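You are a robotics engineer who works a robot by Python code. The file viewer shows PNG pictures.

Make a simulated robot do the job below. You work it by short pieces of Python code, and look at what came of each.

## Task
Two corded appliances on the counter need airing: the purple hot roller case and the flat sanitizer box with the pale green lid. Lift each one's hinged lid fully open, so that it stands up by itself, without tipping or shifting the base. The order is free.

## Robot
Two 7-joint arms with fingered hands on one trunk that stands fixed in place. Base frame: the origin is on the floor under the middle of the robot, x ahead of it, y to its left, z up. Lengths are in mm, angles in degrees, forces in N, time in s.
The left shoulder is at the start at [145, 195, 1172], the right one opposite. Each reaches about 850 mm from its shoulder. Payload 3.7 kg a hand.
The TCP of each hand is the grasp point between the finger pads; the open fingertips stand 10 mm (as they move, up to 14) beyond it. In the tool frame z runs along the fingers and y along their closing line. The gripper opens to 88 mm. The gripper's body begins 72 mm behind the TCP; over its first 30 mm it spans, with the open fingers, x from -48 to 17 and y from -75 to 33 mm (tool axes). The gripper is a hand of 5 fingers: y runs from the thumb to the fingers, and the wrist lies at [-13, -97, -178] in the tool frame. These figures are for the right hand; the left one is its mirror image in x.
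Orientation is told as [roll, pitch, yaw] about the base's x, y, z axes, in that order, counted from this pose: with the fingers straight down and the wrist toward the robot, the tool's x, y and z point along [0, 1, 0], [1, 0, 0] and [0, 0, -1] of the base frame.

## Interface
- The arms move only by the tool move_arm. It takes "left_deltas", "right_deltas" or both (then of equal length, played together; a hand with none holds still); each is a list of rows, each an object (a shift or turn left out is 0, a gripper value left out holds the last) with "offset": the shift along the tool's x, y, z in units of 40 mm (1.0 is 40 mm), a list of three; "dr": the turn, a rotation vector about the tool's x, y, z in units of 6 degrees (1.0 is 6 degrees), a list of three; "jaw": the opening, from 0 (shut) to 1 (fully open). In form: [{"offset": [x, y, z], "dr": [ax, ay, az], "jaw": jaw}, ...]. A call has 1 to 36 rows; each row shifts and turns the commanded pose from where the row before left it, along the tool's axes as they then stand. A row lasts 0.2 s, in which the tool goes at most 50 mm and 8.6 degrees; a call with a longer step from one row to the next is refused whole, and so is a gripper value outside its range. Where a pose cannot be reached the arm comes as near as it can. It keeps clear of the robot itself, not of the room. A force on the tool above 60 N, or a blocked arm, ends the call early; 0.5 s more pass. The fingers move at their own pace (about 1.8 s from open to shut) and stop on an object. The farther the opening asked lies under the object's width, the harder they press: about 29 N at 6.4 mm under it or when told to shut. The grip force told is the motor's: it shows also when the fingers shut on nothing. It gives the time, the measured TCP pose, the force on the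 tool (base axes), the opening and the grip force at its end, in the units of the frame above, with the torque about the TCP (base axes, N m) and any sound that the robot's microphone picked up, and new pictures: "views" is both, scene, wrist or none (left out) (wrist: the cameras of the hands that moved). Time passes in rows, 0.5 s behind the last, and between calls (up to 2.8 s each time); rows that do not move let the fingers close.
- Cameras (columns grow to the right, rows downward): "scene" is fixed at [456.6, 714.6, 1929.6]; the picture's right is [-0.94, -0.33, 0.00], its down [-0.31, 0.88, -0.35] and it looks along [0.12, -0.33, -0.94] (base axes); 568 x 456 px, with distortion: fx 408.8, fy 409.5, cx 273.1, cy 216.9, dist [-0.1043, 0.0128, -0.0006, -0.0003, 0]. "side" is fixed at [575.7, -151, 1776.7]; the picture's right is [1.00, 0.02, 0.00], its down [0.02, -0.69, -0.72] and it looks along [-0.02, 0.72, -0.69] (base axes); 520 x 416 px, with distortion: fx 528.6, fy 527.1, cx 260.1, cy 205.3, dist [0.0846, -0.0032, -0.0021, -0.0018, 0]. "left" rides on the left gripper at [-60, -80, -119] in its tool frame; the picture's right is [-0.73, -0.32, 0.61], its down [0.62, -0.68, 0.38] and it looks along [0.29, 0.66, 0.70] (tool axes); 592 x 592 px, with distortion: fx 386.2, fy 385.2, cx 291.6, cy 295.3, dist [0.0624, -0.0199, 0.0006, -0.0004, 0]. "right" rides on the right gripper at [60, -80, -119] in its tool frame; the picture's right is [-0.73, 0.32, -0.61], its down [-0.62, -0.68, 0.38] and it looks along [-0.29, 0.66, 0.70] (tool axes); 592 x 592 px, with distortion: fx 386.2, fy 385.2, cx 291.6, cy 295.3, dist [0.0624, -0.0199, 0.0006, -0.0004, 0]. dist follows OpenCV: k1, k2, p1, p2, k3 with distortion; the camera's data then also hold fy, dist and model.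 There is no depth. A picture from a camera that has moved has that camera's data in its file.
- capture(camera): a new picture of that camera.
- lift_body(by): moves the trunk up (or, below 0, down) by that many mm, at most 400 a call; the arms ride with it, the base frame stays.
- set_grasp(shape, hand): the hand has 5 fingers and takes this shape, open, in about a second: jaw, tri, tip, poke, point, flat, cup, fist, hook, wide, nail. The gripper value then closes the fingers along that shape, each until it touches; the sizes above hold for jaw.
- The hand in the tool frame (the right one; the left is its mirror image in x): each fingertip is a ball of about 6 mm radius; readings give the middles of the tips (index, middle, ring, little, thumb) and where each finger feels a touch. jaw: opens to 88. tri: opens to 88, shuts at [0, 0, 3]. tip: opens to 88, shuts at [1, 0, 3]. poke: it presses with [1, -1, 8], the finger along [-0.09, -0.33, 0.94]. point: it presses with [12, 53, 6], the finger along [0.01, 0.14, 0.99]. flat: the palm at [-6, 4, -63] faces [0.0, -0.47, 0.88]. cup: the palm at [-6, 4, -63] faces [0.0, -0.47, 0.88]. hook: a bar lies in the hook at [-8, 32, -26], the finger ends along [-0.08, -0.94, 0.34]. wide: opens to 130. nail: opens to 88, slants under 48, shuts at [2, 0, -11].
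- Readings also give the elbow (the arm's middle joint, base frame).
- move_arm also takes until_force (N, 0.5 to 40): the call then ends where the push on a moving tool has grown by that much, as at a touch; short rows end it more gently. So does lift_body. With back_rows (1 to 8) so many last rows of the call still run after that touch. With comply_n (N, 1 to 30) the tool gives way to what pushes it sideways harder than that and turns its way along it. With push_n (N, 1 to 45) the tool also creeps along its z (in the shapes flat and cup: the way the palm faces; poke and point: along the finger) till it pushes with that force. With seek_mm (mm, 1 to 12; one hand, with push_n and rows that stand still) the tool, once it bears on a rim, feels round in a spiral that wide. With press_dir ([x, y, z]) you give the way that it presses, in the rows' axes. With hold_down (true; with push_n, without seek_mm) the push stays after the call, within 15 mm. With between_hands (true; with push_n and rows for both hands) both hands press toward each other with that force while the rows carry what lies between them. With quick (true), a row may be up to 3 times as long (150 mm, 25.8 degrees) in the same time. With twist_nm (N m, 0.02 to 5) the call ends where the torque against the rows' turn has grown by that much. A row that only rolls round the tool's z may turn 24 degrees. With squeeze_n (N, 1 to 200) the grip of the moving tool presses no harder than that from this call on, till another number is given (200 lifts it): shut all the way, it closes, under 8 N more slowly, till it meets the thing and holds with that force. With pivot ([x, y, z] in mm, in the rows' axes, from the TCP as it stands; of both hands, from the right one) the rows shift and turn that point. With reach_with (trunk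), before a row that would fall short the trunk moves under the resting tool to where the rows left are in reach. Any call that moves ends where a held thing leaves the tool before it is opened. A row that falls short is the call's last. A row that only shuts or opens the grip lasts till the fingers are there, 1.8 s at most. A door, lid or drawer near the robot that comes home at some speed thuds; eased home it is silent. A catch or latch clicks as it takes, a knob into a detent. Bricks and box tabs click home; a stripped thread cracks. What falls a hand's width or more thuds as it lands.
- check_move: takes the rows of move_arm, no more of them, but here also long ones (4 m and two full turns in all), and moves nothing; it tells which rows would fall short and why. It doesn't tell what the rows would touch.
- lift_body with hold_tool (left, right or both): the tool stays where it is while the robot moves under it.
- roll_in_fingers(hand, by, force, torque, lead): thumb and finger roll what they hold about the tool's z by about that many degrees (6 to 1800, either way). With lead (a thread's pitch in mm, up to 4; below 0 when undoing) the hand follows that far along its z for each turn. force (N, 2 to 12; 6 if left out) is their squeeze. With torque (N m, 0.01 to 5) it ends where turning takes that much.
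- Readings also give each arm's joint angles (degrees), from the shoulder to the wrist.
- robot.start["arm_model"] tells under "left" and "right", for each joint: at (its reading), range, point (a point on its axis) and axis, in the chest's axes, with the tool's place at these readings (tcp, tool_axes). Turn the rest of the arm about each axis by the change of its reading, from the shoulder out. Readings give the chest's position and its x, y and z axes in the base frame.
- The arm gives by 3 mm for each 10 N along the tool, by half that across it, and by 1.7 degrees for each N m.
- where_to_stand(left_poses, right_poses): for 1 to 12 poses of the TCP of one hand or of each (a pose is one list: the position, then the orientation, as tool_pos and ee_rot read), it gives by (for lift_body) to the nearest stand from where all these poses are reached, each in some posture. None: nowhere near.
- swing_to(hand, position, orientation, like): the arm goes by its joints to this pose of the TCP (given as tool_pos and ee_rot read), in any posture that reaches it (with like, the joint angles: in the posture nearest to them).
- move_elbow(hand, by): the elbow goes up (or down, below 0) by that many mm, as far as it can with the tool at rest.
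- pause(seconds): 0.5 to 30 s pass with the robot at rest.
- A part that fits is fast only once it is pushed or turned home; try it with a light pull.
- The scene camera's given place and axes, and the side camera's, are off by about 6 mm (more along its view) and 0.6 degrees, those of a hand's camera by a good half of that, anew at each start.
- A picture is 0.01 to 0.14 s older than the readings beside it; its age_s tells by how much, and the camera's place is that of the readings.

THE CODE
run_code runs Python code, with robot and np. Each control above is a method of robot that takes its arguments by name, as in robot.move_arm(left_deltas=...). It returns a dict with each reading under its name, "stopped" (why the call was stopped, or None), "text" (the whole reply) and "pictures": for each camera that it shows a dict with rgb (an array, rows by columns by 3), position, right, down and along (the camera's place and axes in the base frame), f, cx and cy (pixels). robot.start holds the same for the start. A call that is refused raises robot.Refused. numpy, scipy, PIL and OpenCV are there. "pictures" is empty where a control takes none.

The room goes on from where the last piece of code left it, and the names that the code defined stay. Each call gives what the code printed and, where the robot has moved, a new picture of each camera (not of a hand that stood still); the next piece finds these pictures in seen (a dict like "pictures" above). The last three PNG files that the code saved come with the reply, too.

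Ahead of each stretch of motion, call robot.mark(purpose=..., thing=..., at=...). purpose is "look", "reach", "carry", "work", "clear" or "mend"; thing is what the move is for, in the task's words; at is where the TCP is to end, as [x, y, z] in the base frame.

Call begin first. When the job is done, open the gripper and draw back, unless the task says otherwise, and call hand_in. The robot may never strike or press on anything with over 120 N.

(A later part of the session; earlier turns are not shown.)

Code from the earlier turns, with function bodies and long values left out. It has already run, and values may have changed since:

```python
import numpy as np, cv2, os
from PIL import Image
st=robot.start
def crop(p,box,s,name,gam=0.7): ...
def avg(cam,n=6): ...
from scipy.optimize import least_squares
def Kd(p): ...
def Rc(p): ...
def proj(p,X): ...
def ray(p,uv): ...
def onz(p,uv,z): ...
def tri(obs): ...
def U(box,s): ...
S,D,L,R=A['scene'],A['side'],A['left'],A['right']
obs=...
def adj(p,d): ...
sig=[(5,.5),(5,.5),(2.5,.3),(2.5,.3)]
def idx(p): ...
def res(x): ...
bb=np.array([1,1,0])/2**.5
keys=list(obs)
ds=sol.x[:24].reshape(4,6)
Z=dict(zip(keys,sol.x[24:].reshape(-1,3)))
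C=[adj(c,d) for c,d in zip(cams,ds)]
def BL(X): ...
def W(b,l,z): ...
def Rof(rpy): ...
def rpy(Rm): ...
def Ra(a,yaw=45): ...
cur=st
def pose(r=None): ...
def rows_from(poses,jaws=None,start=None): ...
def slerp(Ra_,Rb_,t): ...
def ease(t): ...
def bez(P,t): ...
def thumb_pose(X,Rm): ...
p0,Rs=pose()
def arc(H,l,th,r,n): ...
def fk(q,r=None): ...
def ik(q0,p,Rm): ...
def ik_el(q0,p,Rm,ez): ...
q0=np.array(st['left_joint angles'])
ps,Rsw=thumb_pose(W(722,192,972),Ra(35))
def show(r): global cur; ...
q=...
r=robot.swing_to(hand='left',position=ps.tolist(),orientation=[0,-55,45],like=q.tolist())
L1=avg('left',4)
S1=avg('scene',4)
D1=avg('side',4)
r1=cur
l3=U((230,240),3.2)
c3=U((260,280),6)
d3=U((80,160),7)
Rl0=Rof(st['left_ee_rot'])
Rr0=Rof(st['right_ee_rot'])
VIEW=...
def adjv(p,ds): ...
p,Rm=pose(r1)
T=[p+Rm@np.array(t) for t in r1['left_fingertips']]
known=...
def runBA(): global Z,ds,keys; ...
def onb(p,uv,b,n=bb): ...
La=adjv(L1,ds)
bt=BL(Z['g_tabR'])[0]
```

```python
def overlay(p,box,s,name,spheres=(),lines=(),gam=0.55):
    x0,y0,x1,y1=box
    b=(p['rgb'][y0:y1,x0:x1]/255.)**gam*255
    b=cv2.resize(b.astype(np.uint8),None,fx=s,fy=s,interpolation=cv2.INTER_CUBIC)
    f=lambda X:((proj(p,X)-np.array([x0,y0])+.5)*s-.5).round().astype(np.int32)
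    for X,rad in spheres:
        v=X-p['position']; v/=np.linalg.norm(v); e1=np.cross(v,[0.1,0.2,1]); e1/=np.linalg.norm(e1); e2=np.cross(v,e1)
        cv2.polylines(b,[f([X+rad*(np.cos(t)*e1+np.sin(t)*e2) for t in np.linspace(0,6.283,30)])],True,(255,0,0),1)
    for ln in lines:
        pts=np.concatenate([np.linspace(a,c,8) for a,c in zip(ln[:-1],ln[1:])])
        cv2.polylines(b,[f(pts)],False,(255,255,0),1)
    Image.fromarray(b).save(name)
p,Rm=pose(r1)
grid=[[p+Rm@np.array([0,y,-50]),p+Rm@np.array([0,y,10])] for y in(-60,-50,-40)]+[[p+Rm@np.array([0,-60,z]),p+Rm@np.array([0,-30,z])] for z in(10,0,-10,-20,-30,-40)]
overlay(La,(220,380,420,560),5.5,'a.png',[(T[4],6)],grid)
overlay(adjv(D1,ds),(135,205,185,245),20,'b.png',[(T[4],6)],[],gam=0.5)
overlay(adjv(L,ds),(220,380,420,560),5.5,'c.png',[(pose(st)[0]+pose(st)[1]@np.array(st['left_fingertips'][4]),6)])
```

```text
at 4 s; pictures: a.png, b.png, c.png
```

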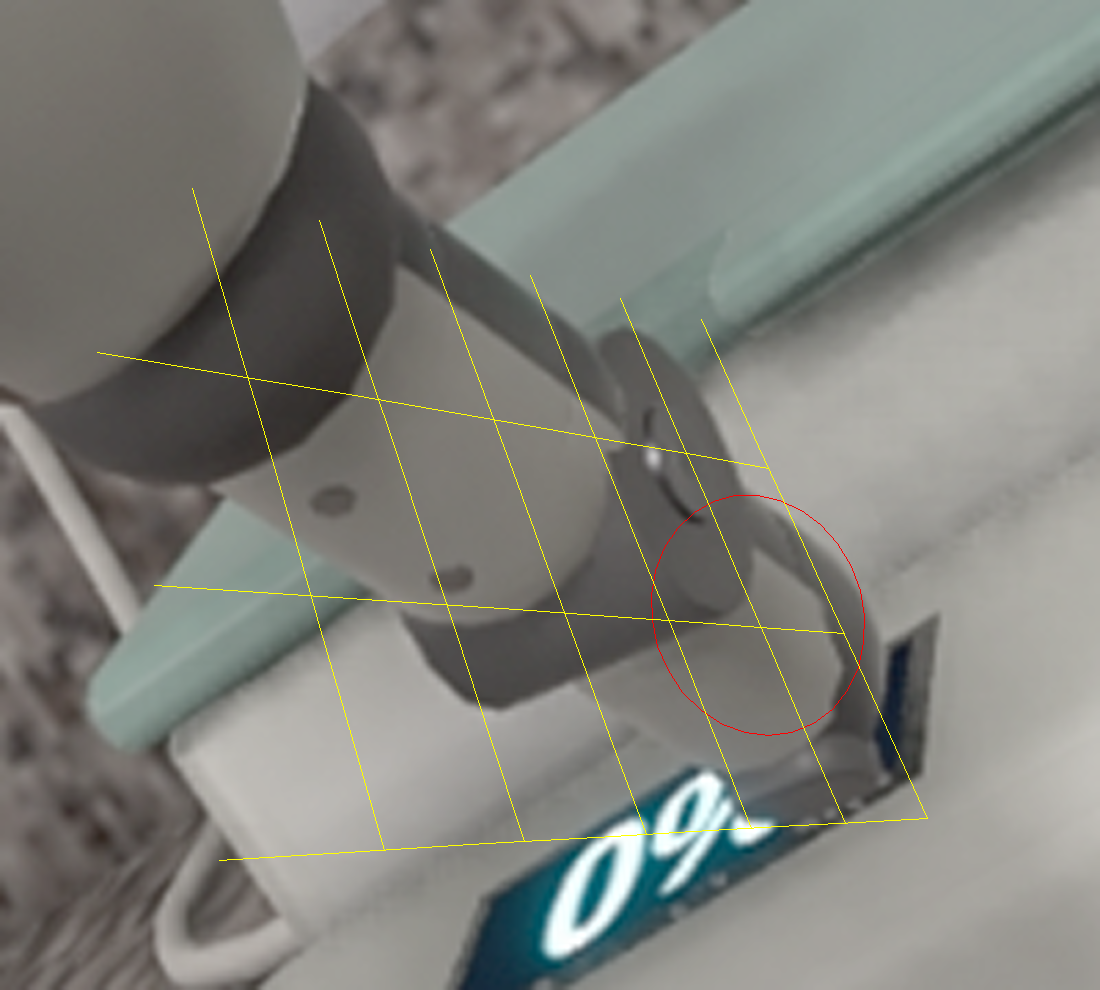

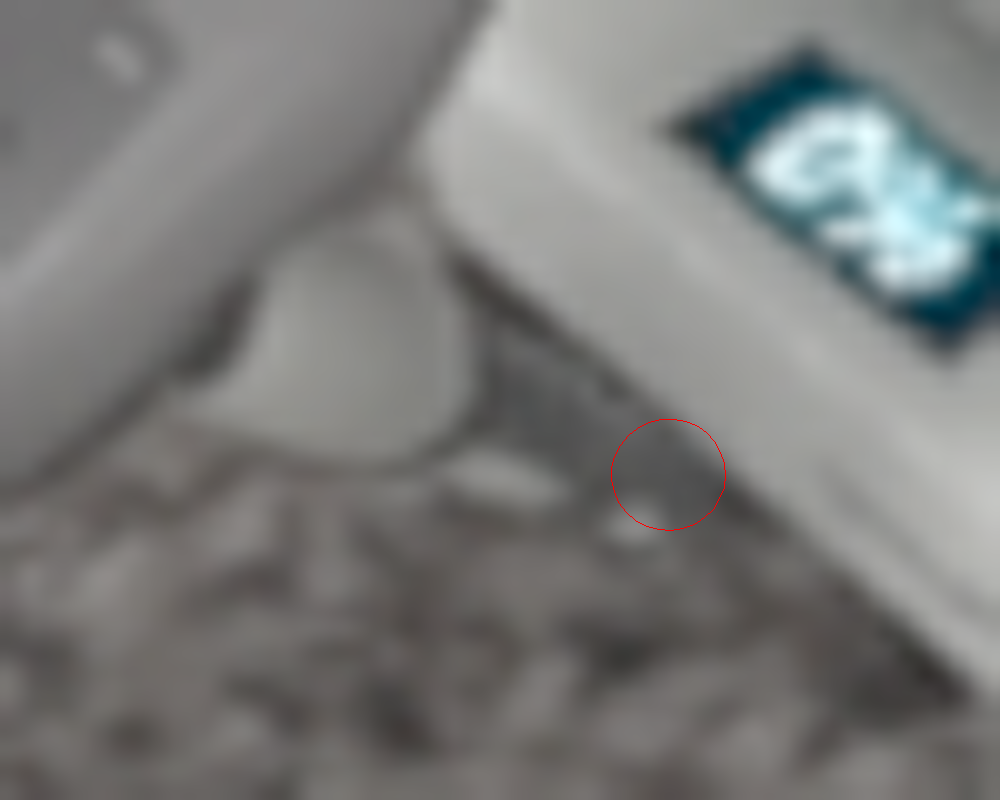

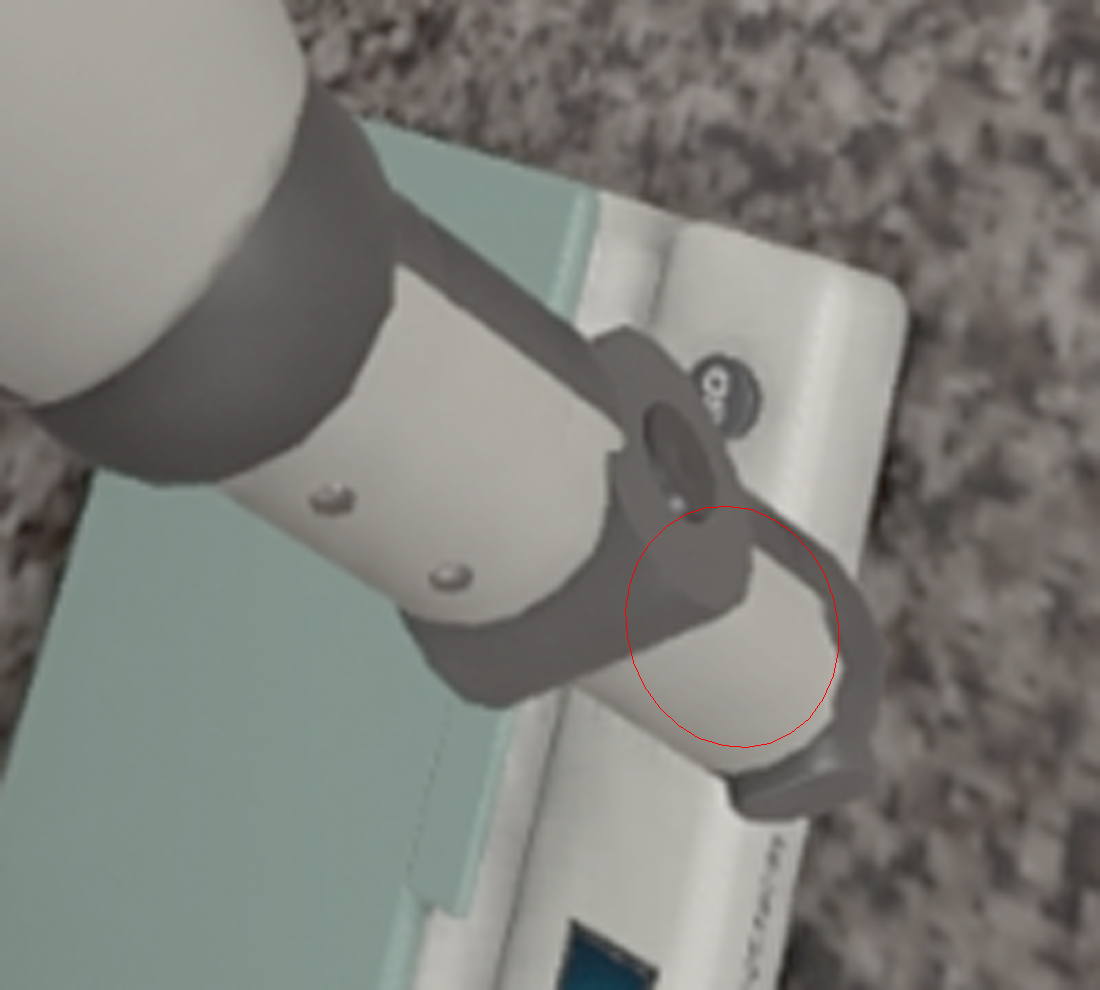

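```python
p0,Rs=pose()
pe,Re=thumb_pose(W(772,190,937),Ra(35))
N=7
path=[(bez([p0,p0+W(28,0,-6),pe],ease(i/N)),slerp(Rs,Re,ease(i/N))) for i in range(1,N+1)]
r=robot.move_arm(left_deltas=rows_from(path,jaws=0.45)); show(r)
L2=avg('left',4); r2_=cur; VIEW[id(L2)]=(2,pose()[1]); La=adjv(L2,ds)
p,Rm=pose(); T2=[p+Rm@np.array(t) for t in cur['left_fingertips']]
print(cur['left_fingertips'], BL(L2['position']))
tabG=[[W(800,166,953),W(788,166,953),W(788,214,953),W(800,214,953)],[W(800,166,947),W(788,166,947),W(788,214,947)],[W(803,190,943),W(803,190,920),W(760,190,920)]]
overlay(La,(200,250,500,550),3.6,'a.png',[(T2[4],6),(T2[0],6)],tabG)
```

```text
stopped None t 6.5 tcp [781.7 190.  962.4] rpy [0.1, -55.0, 44.9] F [-0.1  0.4 -0.1] T [-0.03, 0.03, 0.03] open 38.8
 thumb [768.6 189.5 939.2] [ -0.5 -26.5   2.6] middle [799.1 199.  981.7] elbow [ 298.3  327.  1022.2] q [-34.3, 44.5, 47.7, 108.8, -40.3, -29.7, 102.1] chest [126.3, 0.6, 1179.6]
[[-4.5, 24.8, 3.0], [9.0, 25.8, 3.2], [22.8, 25.7, -0.9], [36.1, 28.1, -10.0], [-0.5, -26.5, 2.6]] [637.7 130.3 965.8]
at 7 s; pictures: scene, left, side, a.png
```

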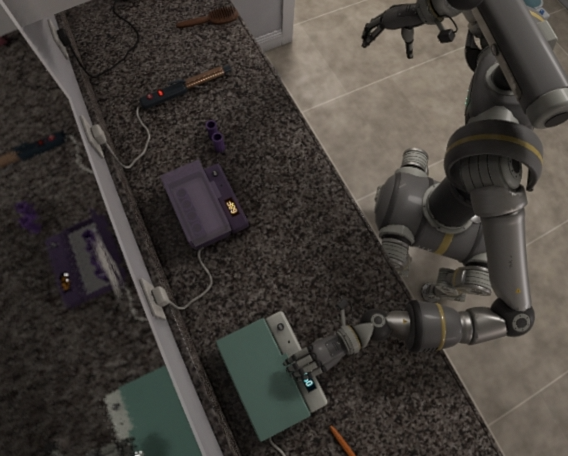

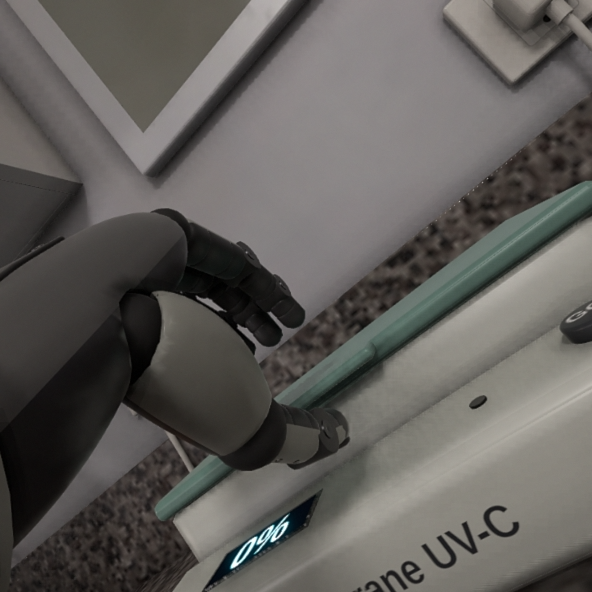

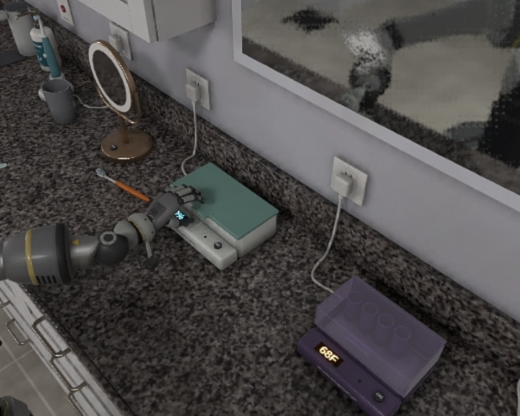

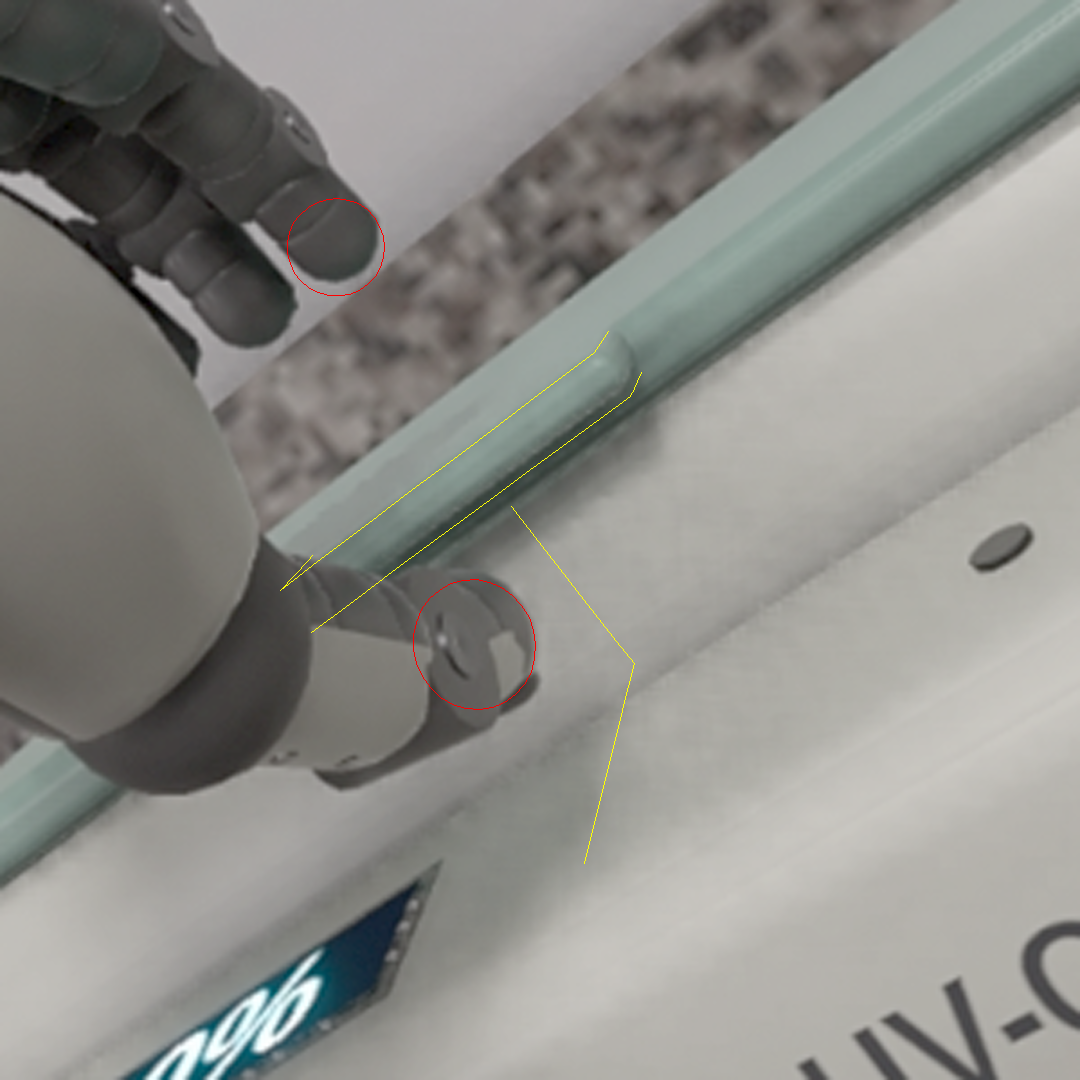

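```python
TH=np.array([-0.3,-26.3,2.7])
HG=(921,948)
def rG(t): return np.interp(t,[0,20,50,90,120],[127,126.5,124.5,120,118])
def nG(t): return np.interp(t,[0,40,90],[-8,-8,-10])
def aG(t): return np.interp(t,[0,110],[35,28])
pts=[W(774,190,937),W(780,190,935.5),W(786,190,935),W(791,190,935),W(794,190,936.5)]
path=[thumb_pose(X,Ra(35)) for X in pts]
path+=[thumb_pose(arc(HG,190,t,rG(t),nG(t)),Ra(aG(t))) for t in np.arange(0,36.1,2.25)]
print([BL(q+Q@TH) for q,Q in path[4:8]],len(path))
robot.mark(purpose='reach',thing='tab of the pale green lid of the sanitizer box',at=path[4][0].round().tolist())
r=robot.move_arm(left_deltas=rows_from(path[:5]),until_force=3); show(r)
if r['stopped'] is None:
    robot.mark(purpose='work',thing='pale green lid of the sanitizer box',at=thumb_pose(arc(HG,190,105,rG(105),nG(105)),Ra(aG(105)))[0].round().tolist())
    r=robot.move_arm(left_deltas=rows_from(path[5:]),until_force=7); show(r)
print(r['text'][-400:])
```

```text
[array([794. , 190. , 936.5]), array([794., 190., 940.]), array([793.8, 190. , 945. ]), array([793.9, 190. , 950. ])] 22
stopped None t 8.1 tcp [806.2 189.9 959.2] rpy [-0.1, -54.9, 44.9] F [-2.1  0.   0.3] T [-0.09, 0.02, -0.02] open 39.9
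 thumb [793.2 189.9 935.7] [  0.  -26.7   2.8] middle [823.7 198.9 978.5] elbow [ 321.2  322.7 1019.5] q [-30.2, 47.4, 45.6, 103.4, -40.5, -28.1, 102.6] chest [126.1, 0.3, 1179.7]
  left_touch [None, None, None, None, [-0.4, -24.0, 6.5]]
stopped None t 11.9 tcp [ 825.9  190.8 1038.1] rpy [0.1, -57.1, 44.9] F [ 0.6  0.  -0.1] T [0.02, -0.01, 0.01] open 39.9
 thumb [ 814.   190.3 1015.4] [ -0.5 -25.5   2.3] middle [ 842.6  199.8 1058. ] elbow [ 345.7  335.5 1064. ] q [-39.6, 54.2, 58.4, 106.0, -27.2, -30.5, 97.8] chest [129.1, -0.4, 1174.4]
 3.0], [-22.7, 50.0, -0.2], [-36.2, 48.6, -16.5], [-0.1, -50.1, 1.2]]
right_joint angles: [136.9, 15.7, -63.1, 118.0, -86.7, 115.7, -79.2]
right_elbow: [434.0, -260.1, 1330.6]
left joints allow a turn about the tool's z of: [280.0, -160.0]
trunk travel left (down, up): [-193.0, 222.0]
chest position: [129.1, -0.4, 1174.4]
chest axes: [[0.9434, 0.0, -0.3318], [0.0, 1.0, 0.0], [0.3318, 0.0, 0.9434]]
at 12 s; pictures: scene, left, side
```

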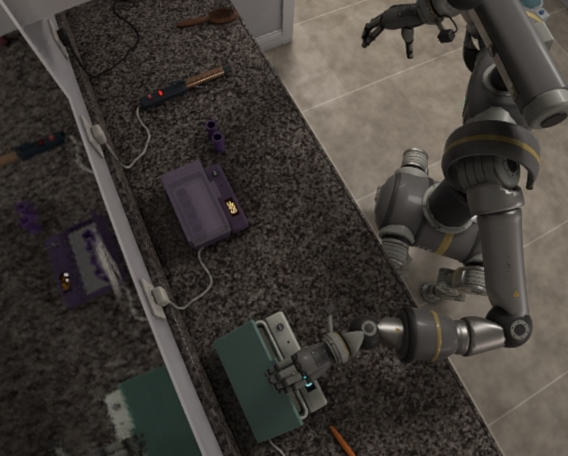

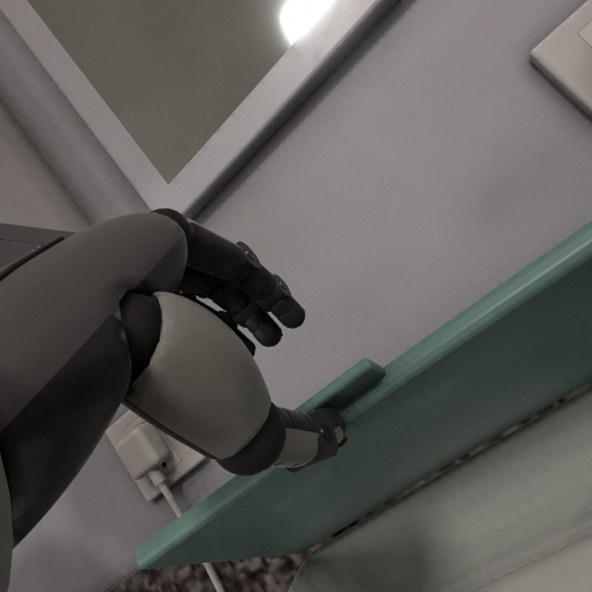

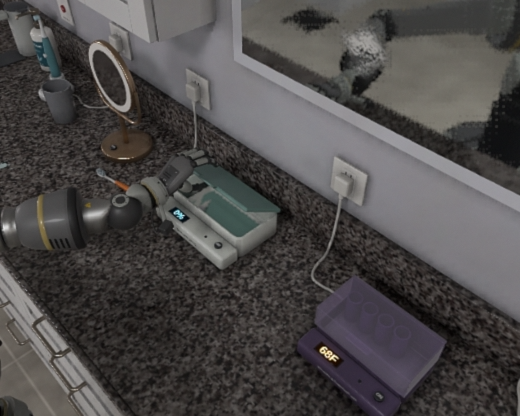

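```python
S3=avg('scene',4); D3=avg('side',4); L3=avg('left',3); r3=cur
VIEW[id(S3)]=(0,np.eye(3)); VIEW[id(D3)]=(1,np.eye(3)); VIEW[id(L3)]=(2,pose()[1])
def shift(Pa,Pb,box):
    x0,y0,x1,y1=box
    a=cv2.cvtColor(Pa['rgb'][y0:y1,x0:x1],cv2.COLOR_RGB2GRAY).astype(np.float32); b=cv2.cvtColor(Pb['rgb'][y0:y1,x0:x1],cv2.COLOR_RGB2GRAY).astype(np.float32)
    w=np.eye(2,3,dtype=np.float32)
    cc,w=cv2.findTransformECC(a,b,w,cv2.MOTION_TRANSLATION,(3,100,1e-5),None,1)
    return np.round(w[:,2].astype(float),2).tolist(),round(cc,3)
print('green btn side',shift(D,D3,(202,234,230,256)),'disp',shift(D,D3,(172,210,192,226)),'scene',shift(S,S3,(274,316,290,334)))
def lidG(H,t,top=5,bot=-5):
    f=lambda l,r,n:arc(H,l,t,r,n)
    rf=H[0]-800; rb=H[0]-922.5; rt=H[0]-788; top=953-H[1]
    return [[f(71,rb,top),f(71,rf,top),f(166,rf,top),f(166,rt,top),f(214,rt,top),f(214,rf,top),f(309.5,rf,top),f(309.5,rb,top),f(71,rb,top)]]
p,Rm=pose(); T3=[p+Rm@np.array(t) for t in cur['left_fingertips']]
overlay(adjv(D3,ds),(150,140,300,280),7,'a.png',[],lidG(HG,36))
overlay(adjv(S3,ds),(205,300,345,456),7,'b.png',[],lidG(HG,36))
overlay(adjv(L3,ds),(110,200,592,592),2.4,'c.png',[(T3[4],6)],lidG(HG,36))
```

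```text
green btn side ([0.44, -0.3], 0.871) disp ([0.38, -0.2], 0.899) scene ([-0.44, 0.12], 0.927)
at 12 s; pictures: a.png, b.png, c.png
```

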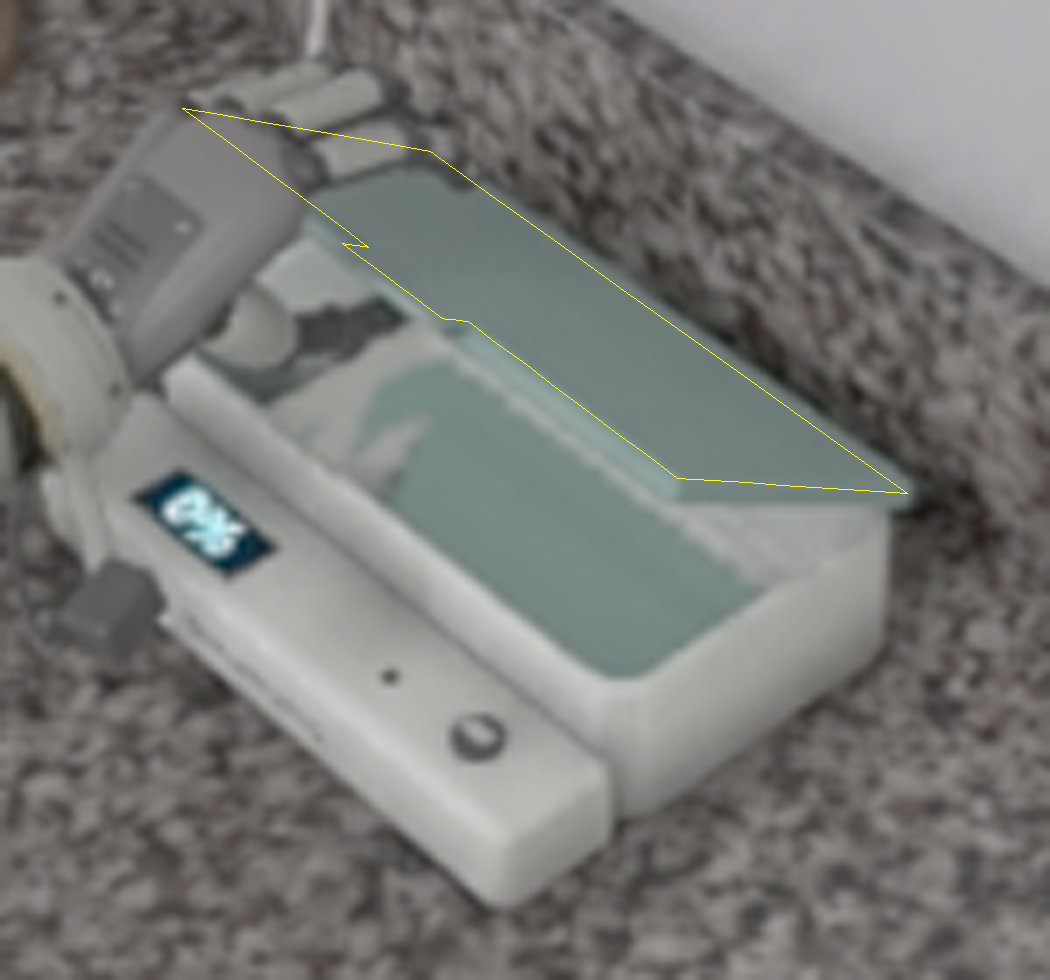

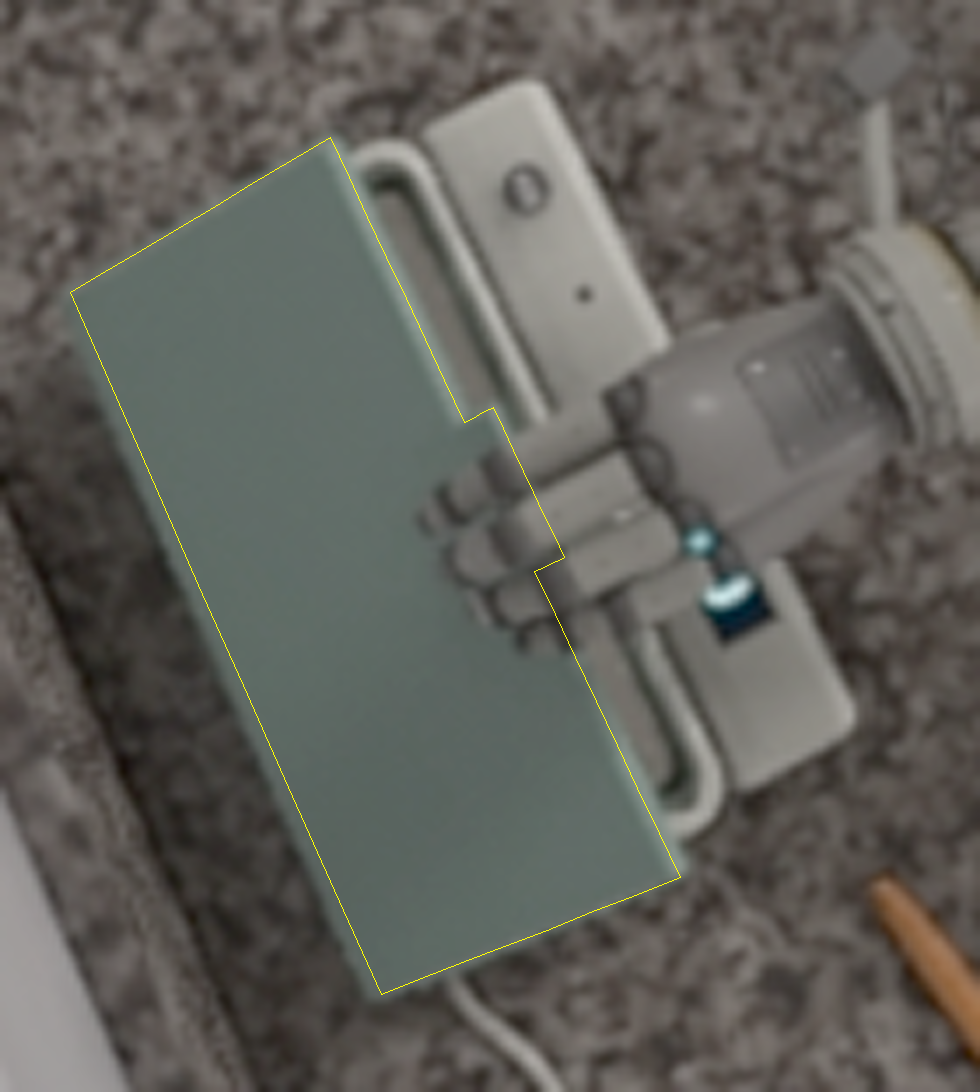

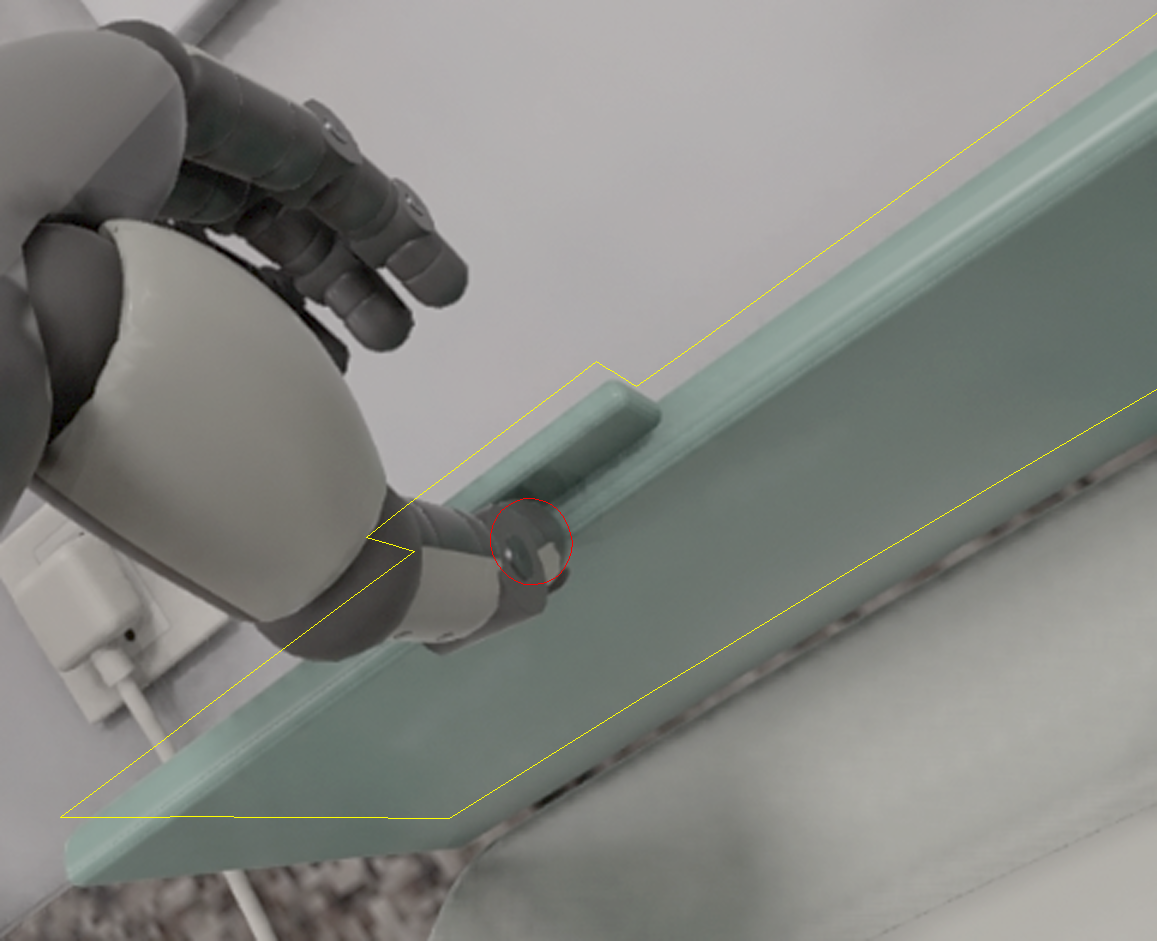

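```python
a3=U((150,140),7); b3=U((205,300),7); e3=U((110,200),2.4)
def turn(H,t,X):  # closed-lid point (b,l,z) -> opened by t
    return arc(H,X[1],t,H[0]-X[0],X[2]-H[1])
G={k:BL(Z[k])+np.array([1,0,0]) for k in('g_FR','g_FL','g_BR','g_BL','g_tabR','g_tabL')}
o3=[(D3,'g_FR',a3(680,482)),(D3,'g_BR',a3(918,481)),(S3,'g_FR',b3(335,137)),(S3,'g_BR',b3(62,300)),(S3,'g_FL',b3(684,876)),(S3,'g_BL',b3(371,1000)),(S3,'g_tabR',b3(497,408)),(L3,'g_tabR',e3(612,376)),(L3,'g_FL',e3(64,842))]
def fr(x): return np.concatenate([(proj(adjv(p,ds),turn(x[:2],x[2],G[k]))[0]-uv)/(2.5 if p is L3 else .5) for p,k,uv in o3])
s=least_squares(fr,[921,946,36]); print(s.x,s.fun)
Hf=s.x[:2]; t=np.radians(s.x[2]); X=BL(T3[4]); d=np.array([X[0]-Hf[0],X[2]-Hf[1]])
print('thumb r,n',d@[-np.cos(t),np.sin(t)],d@[np.sin(t),np.cos(t)])
```

```text
[927.7 944.3  32.9] [-0.8  1.  -1.1 -0.2 -1.3  0.  -0.8  0.  -0.1 -2.   0.5  0.1 -0.8 -0.2 -0.2  1.  -0.2 -1.6]
thumb r,n 134.13286659078886 -2.071320635856509
at 12 s; pictures: none, as the robot has not moved
```

```python
HG=(926.5,944.3)
def rG(t): return np.interp(t,[33,60,90,120],[133.2,132.7,131.5,130.5])
def aG(t): return np.interp(t,[33,110],[32.8,27])
path=[thumb_pose(arc(HG,190,t,rG(t),-2.5),Ra(aG(t))) for t in np.arange(35,88.1,2.12)]
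print(len(path),BL(path[0][0]+path[0][1]@TH),BL(path[-1][0]+path[-1][1]@TH))
r=robot.move_arm(left_deltas=rows_from(path),until_force=3); show(r)
def lidG(H,t):
    f=lambda b,l:turn(H,t,(b,l,953))
    return [[f(923.5,71),f(801,71),f(801,166),f(789,166),f(789,214),f(801,214),f(801,309.5),f(923.5,309.5),f(923.5,71)]]
def snap(n=3):
    a,b,c=avg('scene',n),avg('side',n),avg('left',2)
    VIEW[id(a)]=(0,np.eye(3)); VIEW[id(b)]=(1,np.eye(3)); VIEW[id(c)]=(2,pose()[1]); KEEP.extend([a,b,c]); return a,b,c
KEEP=[]
S4,D4,L4=snap()
p,Rm=pose(); T4=[p+Rm@np.array(t) for t in cur['left_fingertips']]
print('green btn side',shift(D3,D4,(202,234,230,256)),'scene',shift(S3,S4,(274,316,290,334)))
overlay(adjv(D4,ds),(150,110,320,280),6,'a.png',[],lidG(HG,88))
overlay(adjv(L4,ds),(110,200,592,592),2.4,'c.png',[(T4[4],6)],lidG(HG,88))
```

```text
26 [ 816.   190.  1018.6] [ 919.4  190.  1075.7]
stopped None t 17.6 tcp [ 931.   190.8 1098.9] rpy [0.0, -61.6, 45.4] F [ 0.1 -0.1 -0.3] T [0.0, -0.03, 0.02] open 39.9
 thumb [ 920.9  190.3 1075.4] [ -0.5 -25.5   2.3] middle [ 946.1  200.  1120.1] elbow [ 435.   297.3 1099.2] q [-28.5, 71.0, 52.4, 83.3, -30.0, -24.8, 104.9] chest [128.8, 0.6, 1175.3]
green btn side ([0.05, 0.01], 0.994) scene ([1.06, -0.47], 0.486)
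at 18 s; pictures: scene, left, side, a.png, c.png
```

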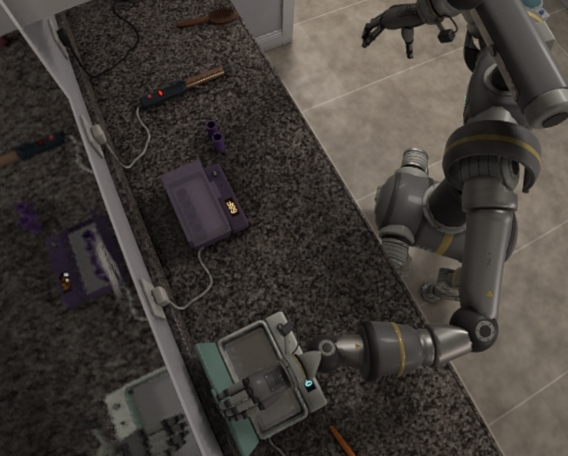

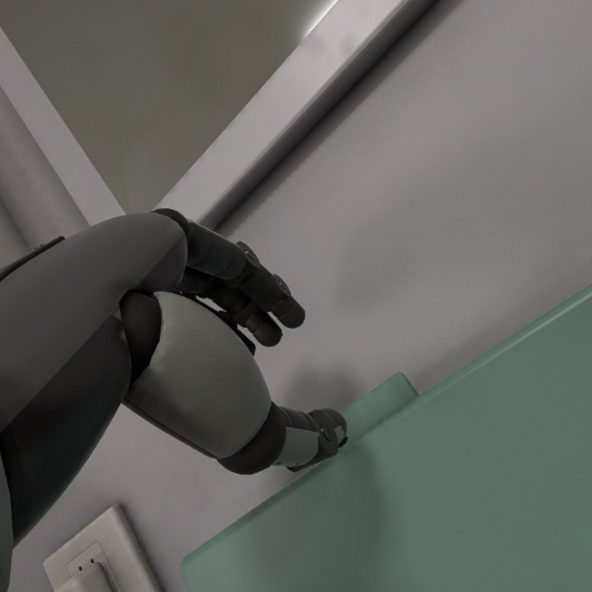

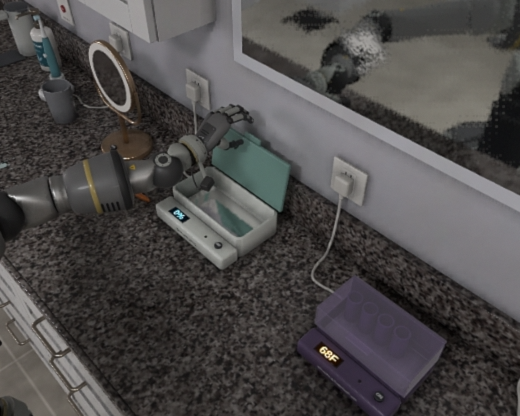

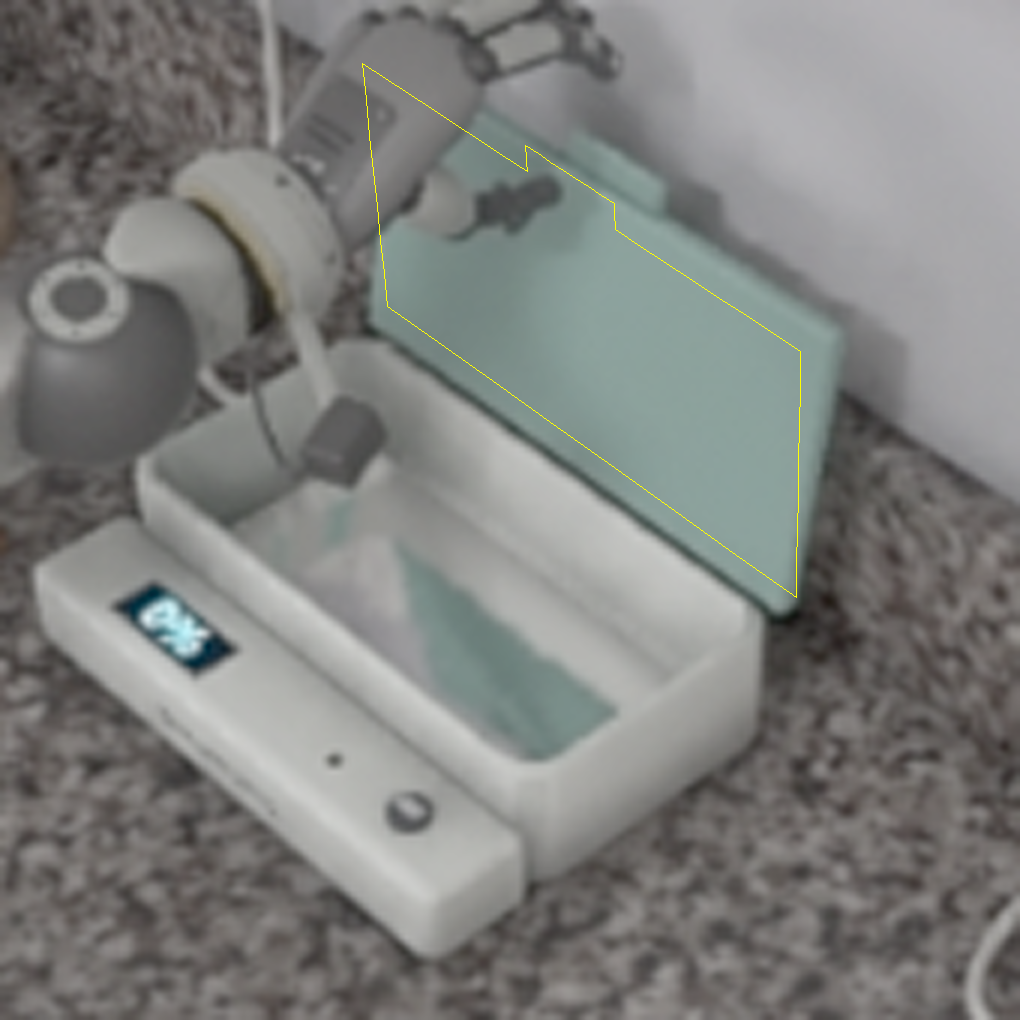

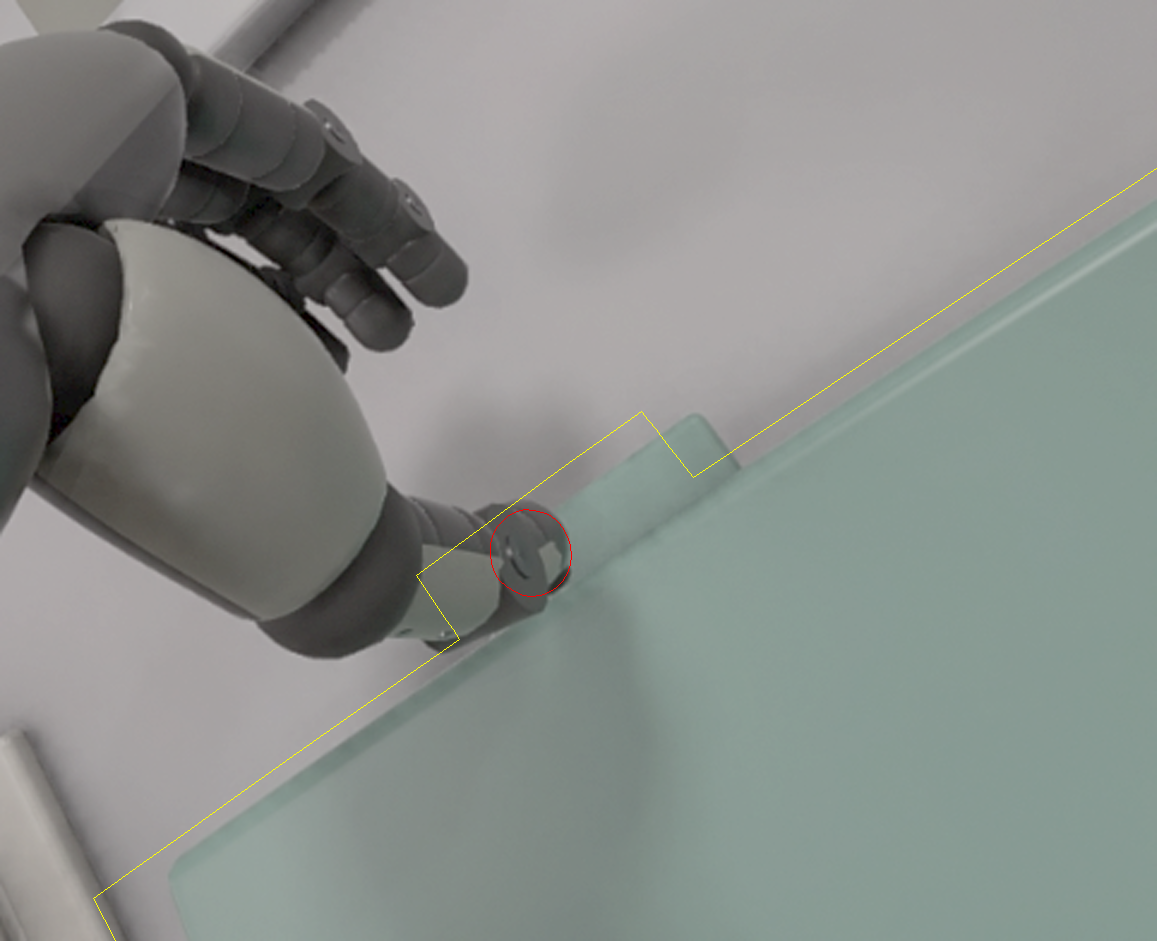

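```python
S5,D5,L5=snap(4)
print(shift(D4,D5,(262,150,300,200)),shift(L4,L5,(370,360,440,420)))
a4=U((150,110),6)
o4=[(D4,'g_FR',a4(843,328)),(D4,'g_tabR',a4(666,180)),(D4,'g_tabL',a4(578,128)),(L4,'g_tabR',e3(698,410))]
def fr(x):
    return np.r_[np.concatenate([(proj(adjv(p,ds),turn(x[:2],x[2],G[k]))[0]-uv)/(2.5 if p is L3 else .5) for p,k,uv in o3]),np.concatenate([(proj(adjv(p,ds),turn(x[:2],x[3],G[k]))[0]-uv)/(2.5 if p is L4 else .5) for p,k,uv in o4])]
s=least_squares(fr,[921,946,36,100]); print(s.x,s.fun)
overlay(adjv(D5,ds),(150,110,320,280),6,'a.png',[],lidG(s.x[:2],s.x[3]))
overlay(adjv(S5,ds),(170,300,345,456),6,'b.png',[],lidG(s.x[:2],s.x[3]))
print(BL(turn(s.x[:2],s.x[3],G['g_tabR'])))
```

```text
([-0.01, 0.0], 1.0) ([-0.0, 0.01], 0.997)
[925.7 944.1  33.3  99.3] [-0.5  1.1 -1.2  0.6 -1.5  0.2 -0.5  0.  -0.4 -1.9  0.7 -0.1 -1.1 -0.1  0.1  1.2  0.1 -1.5  1.4  1.2 -0.2  1.2  0.5 -0.6 -2.4 -0.4]
[ 956.4  166.2 1077.5]
at 18 s; pictures: a.png, b.png
```

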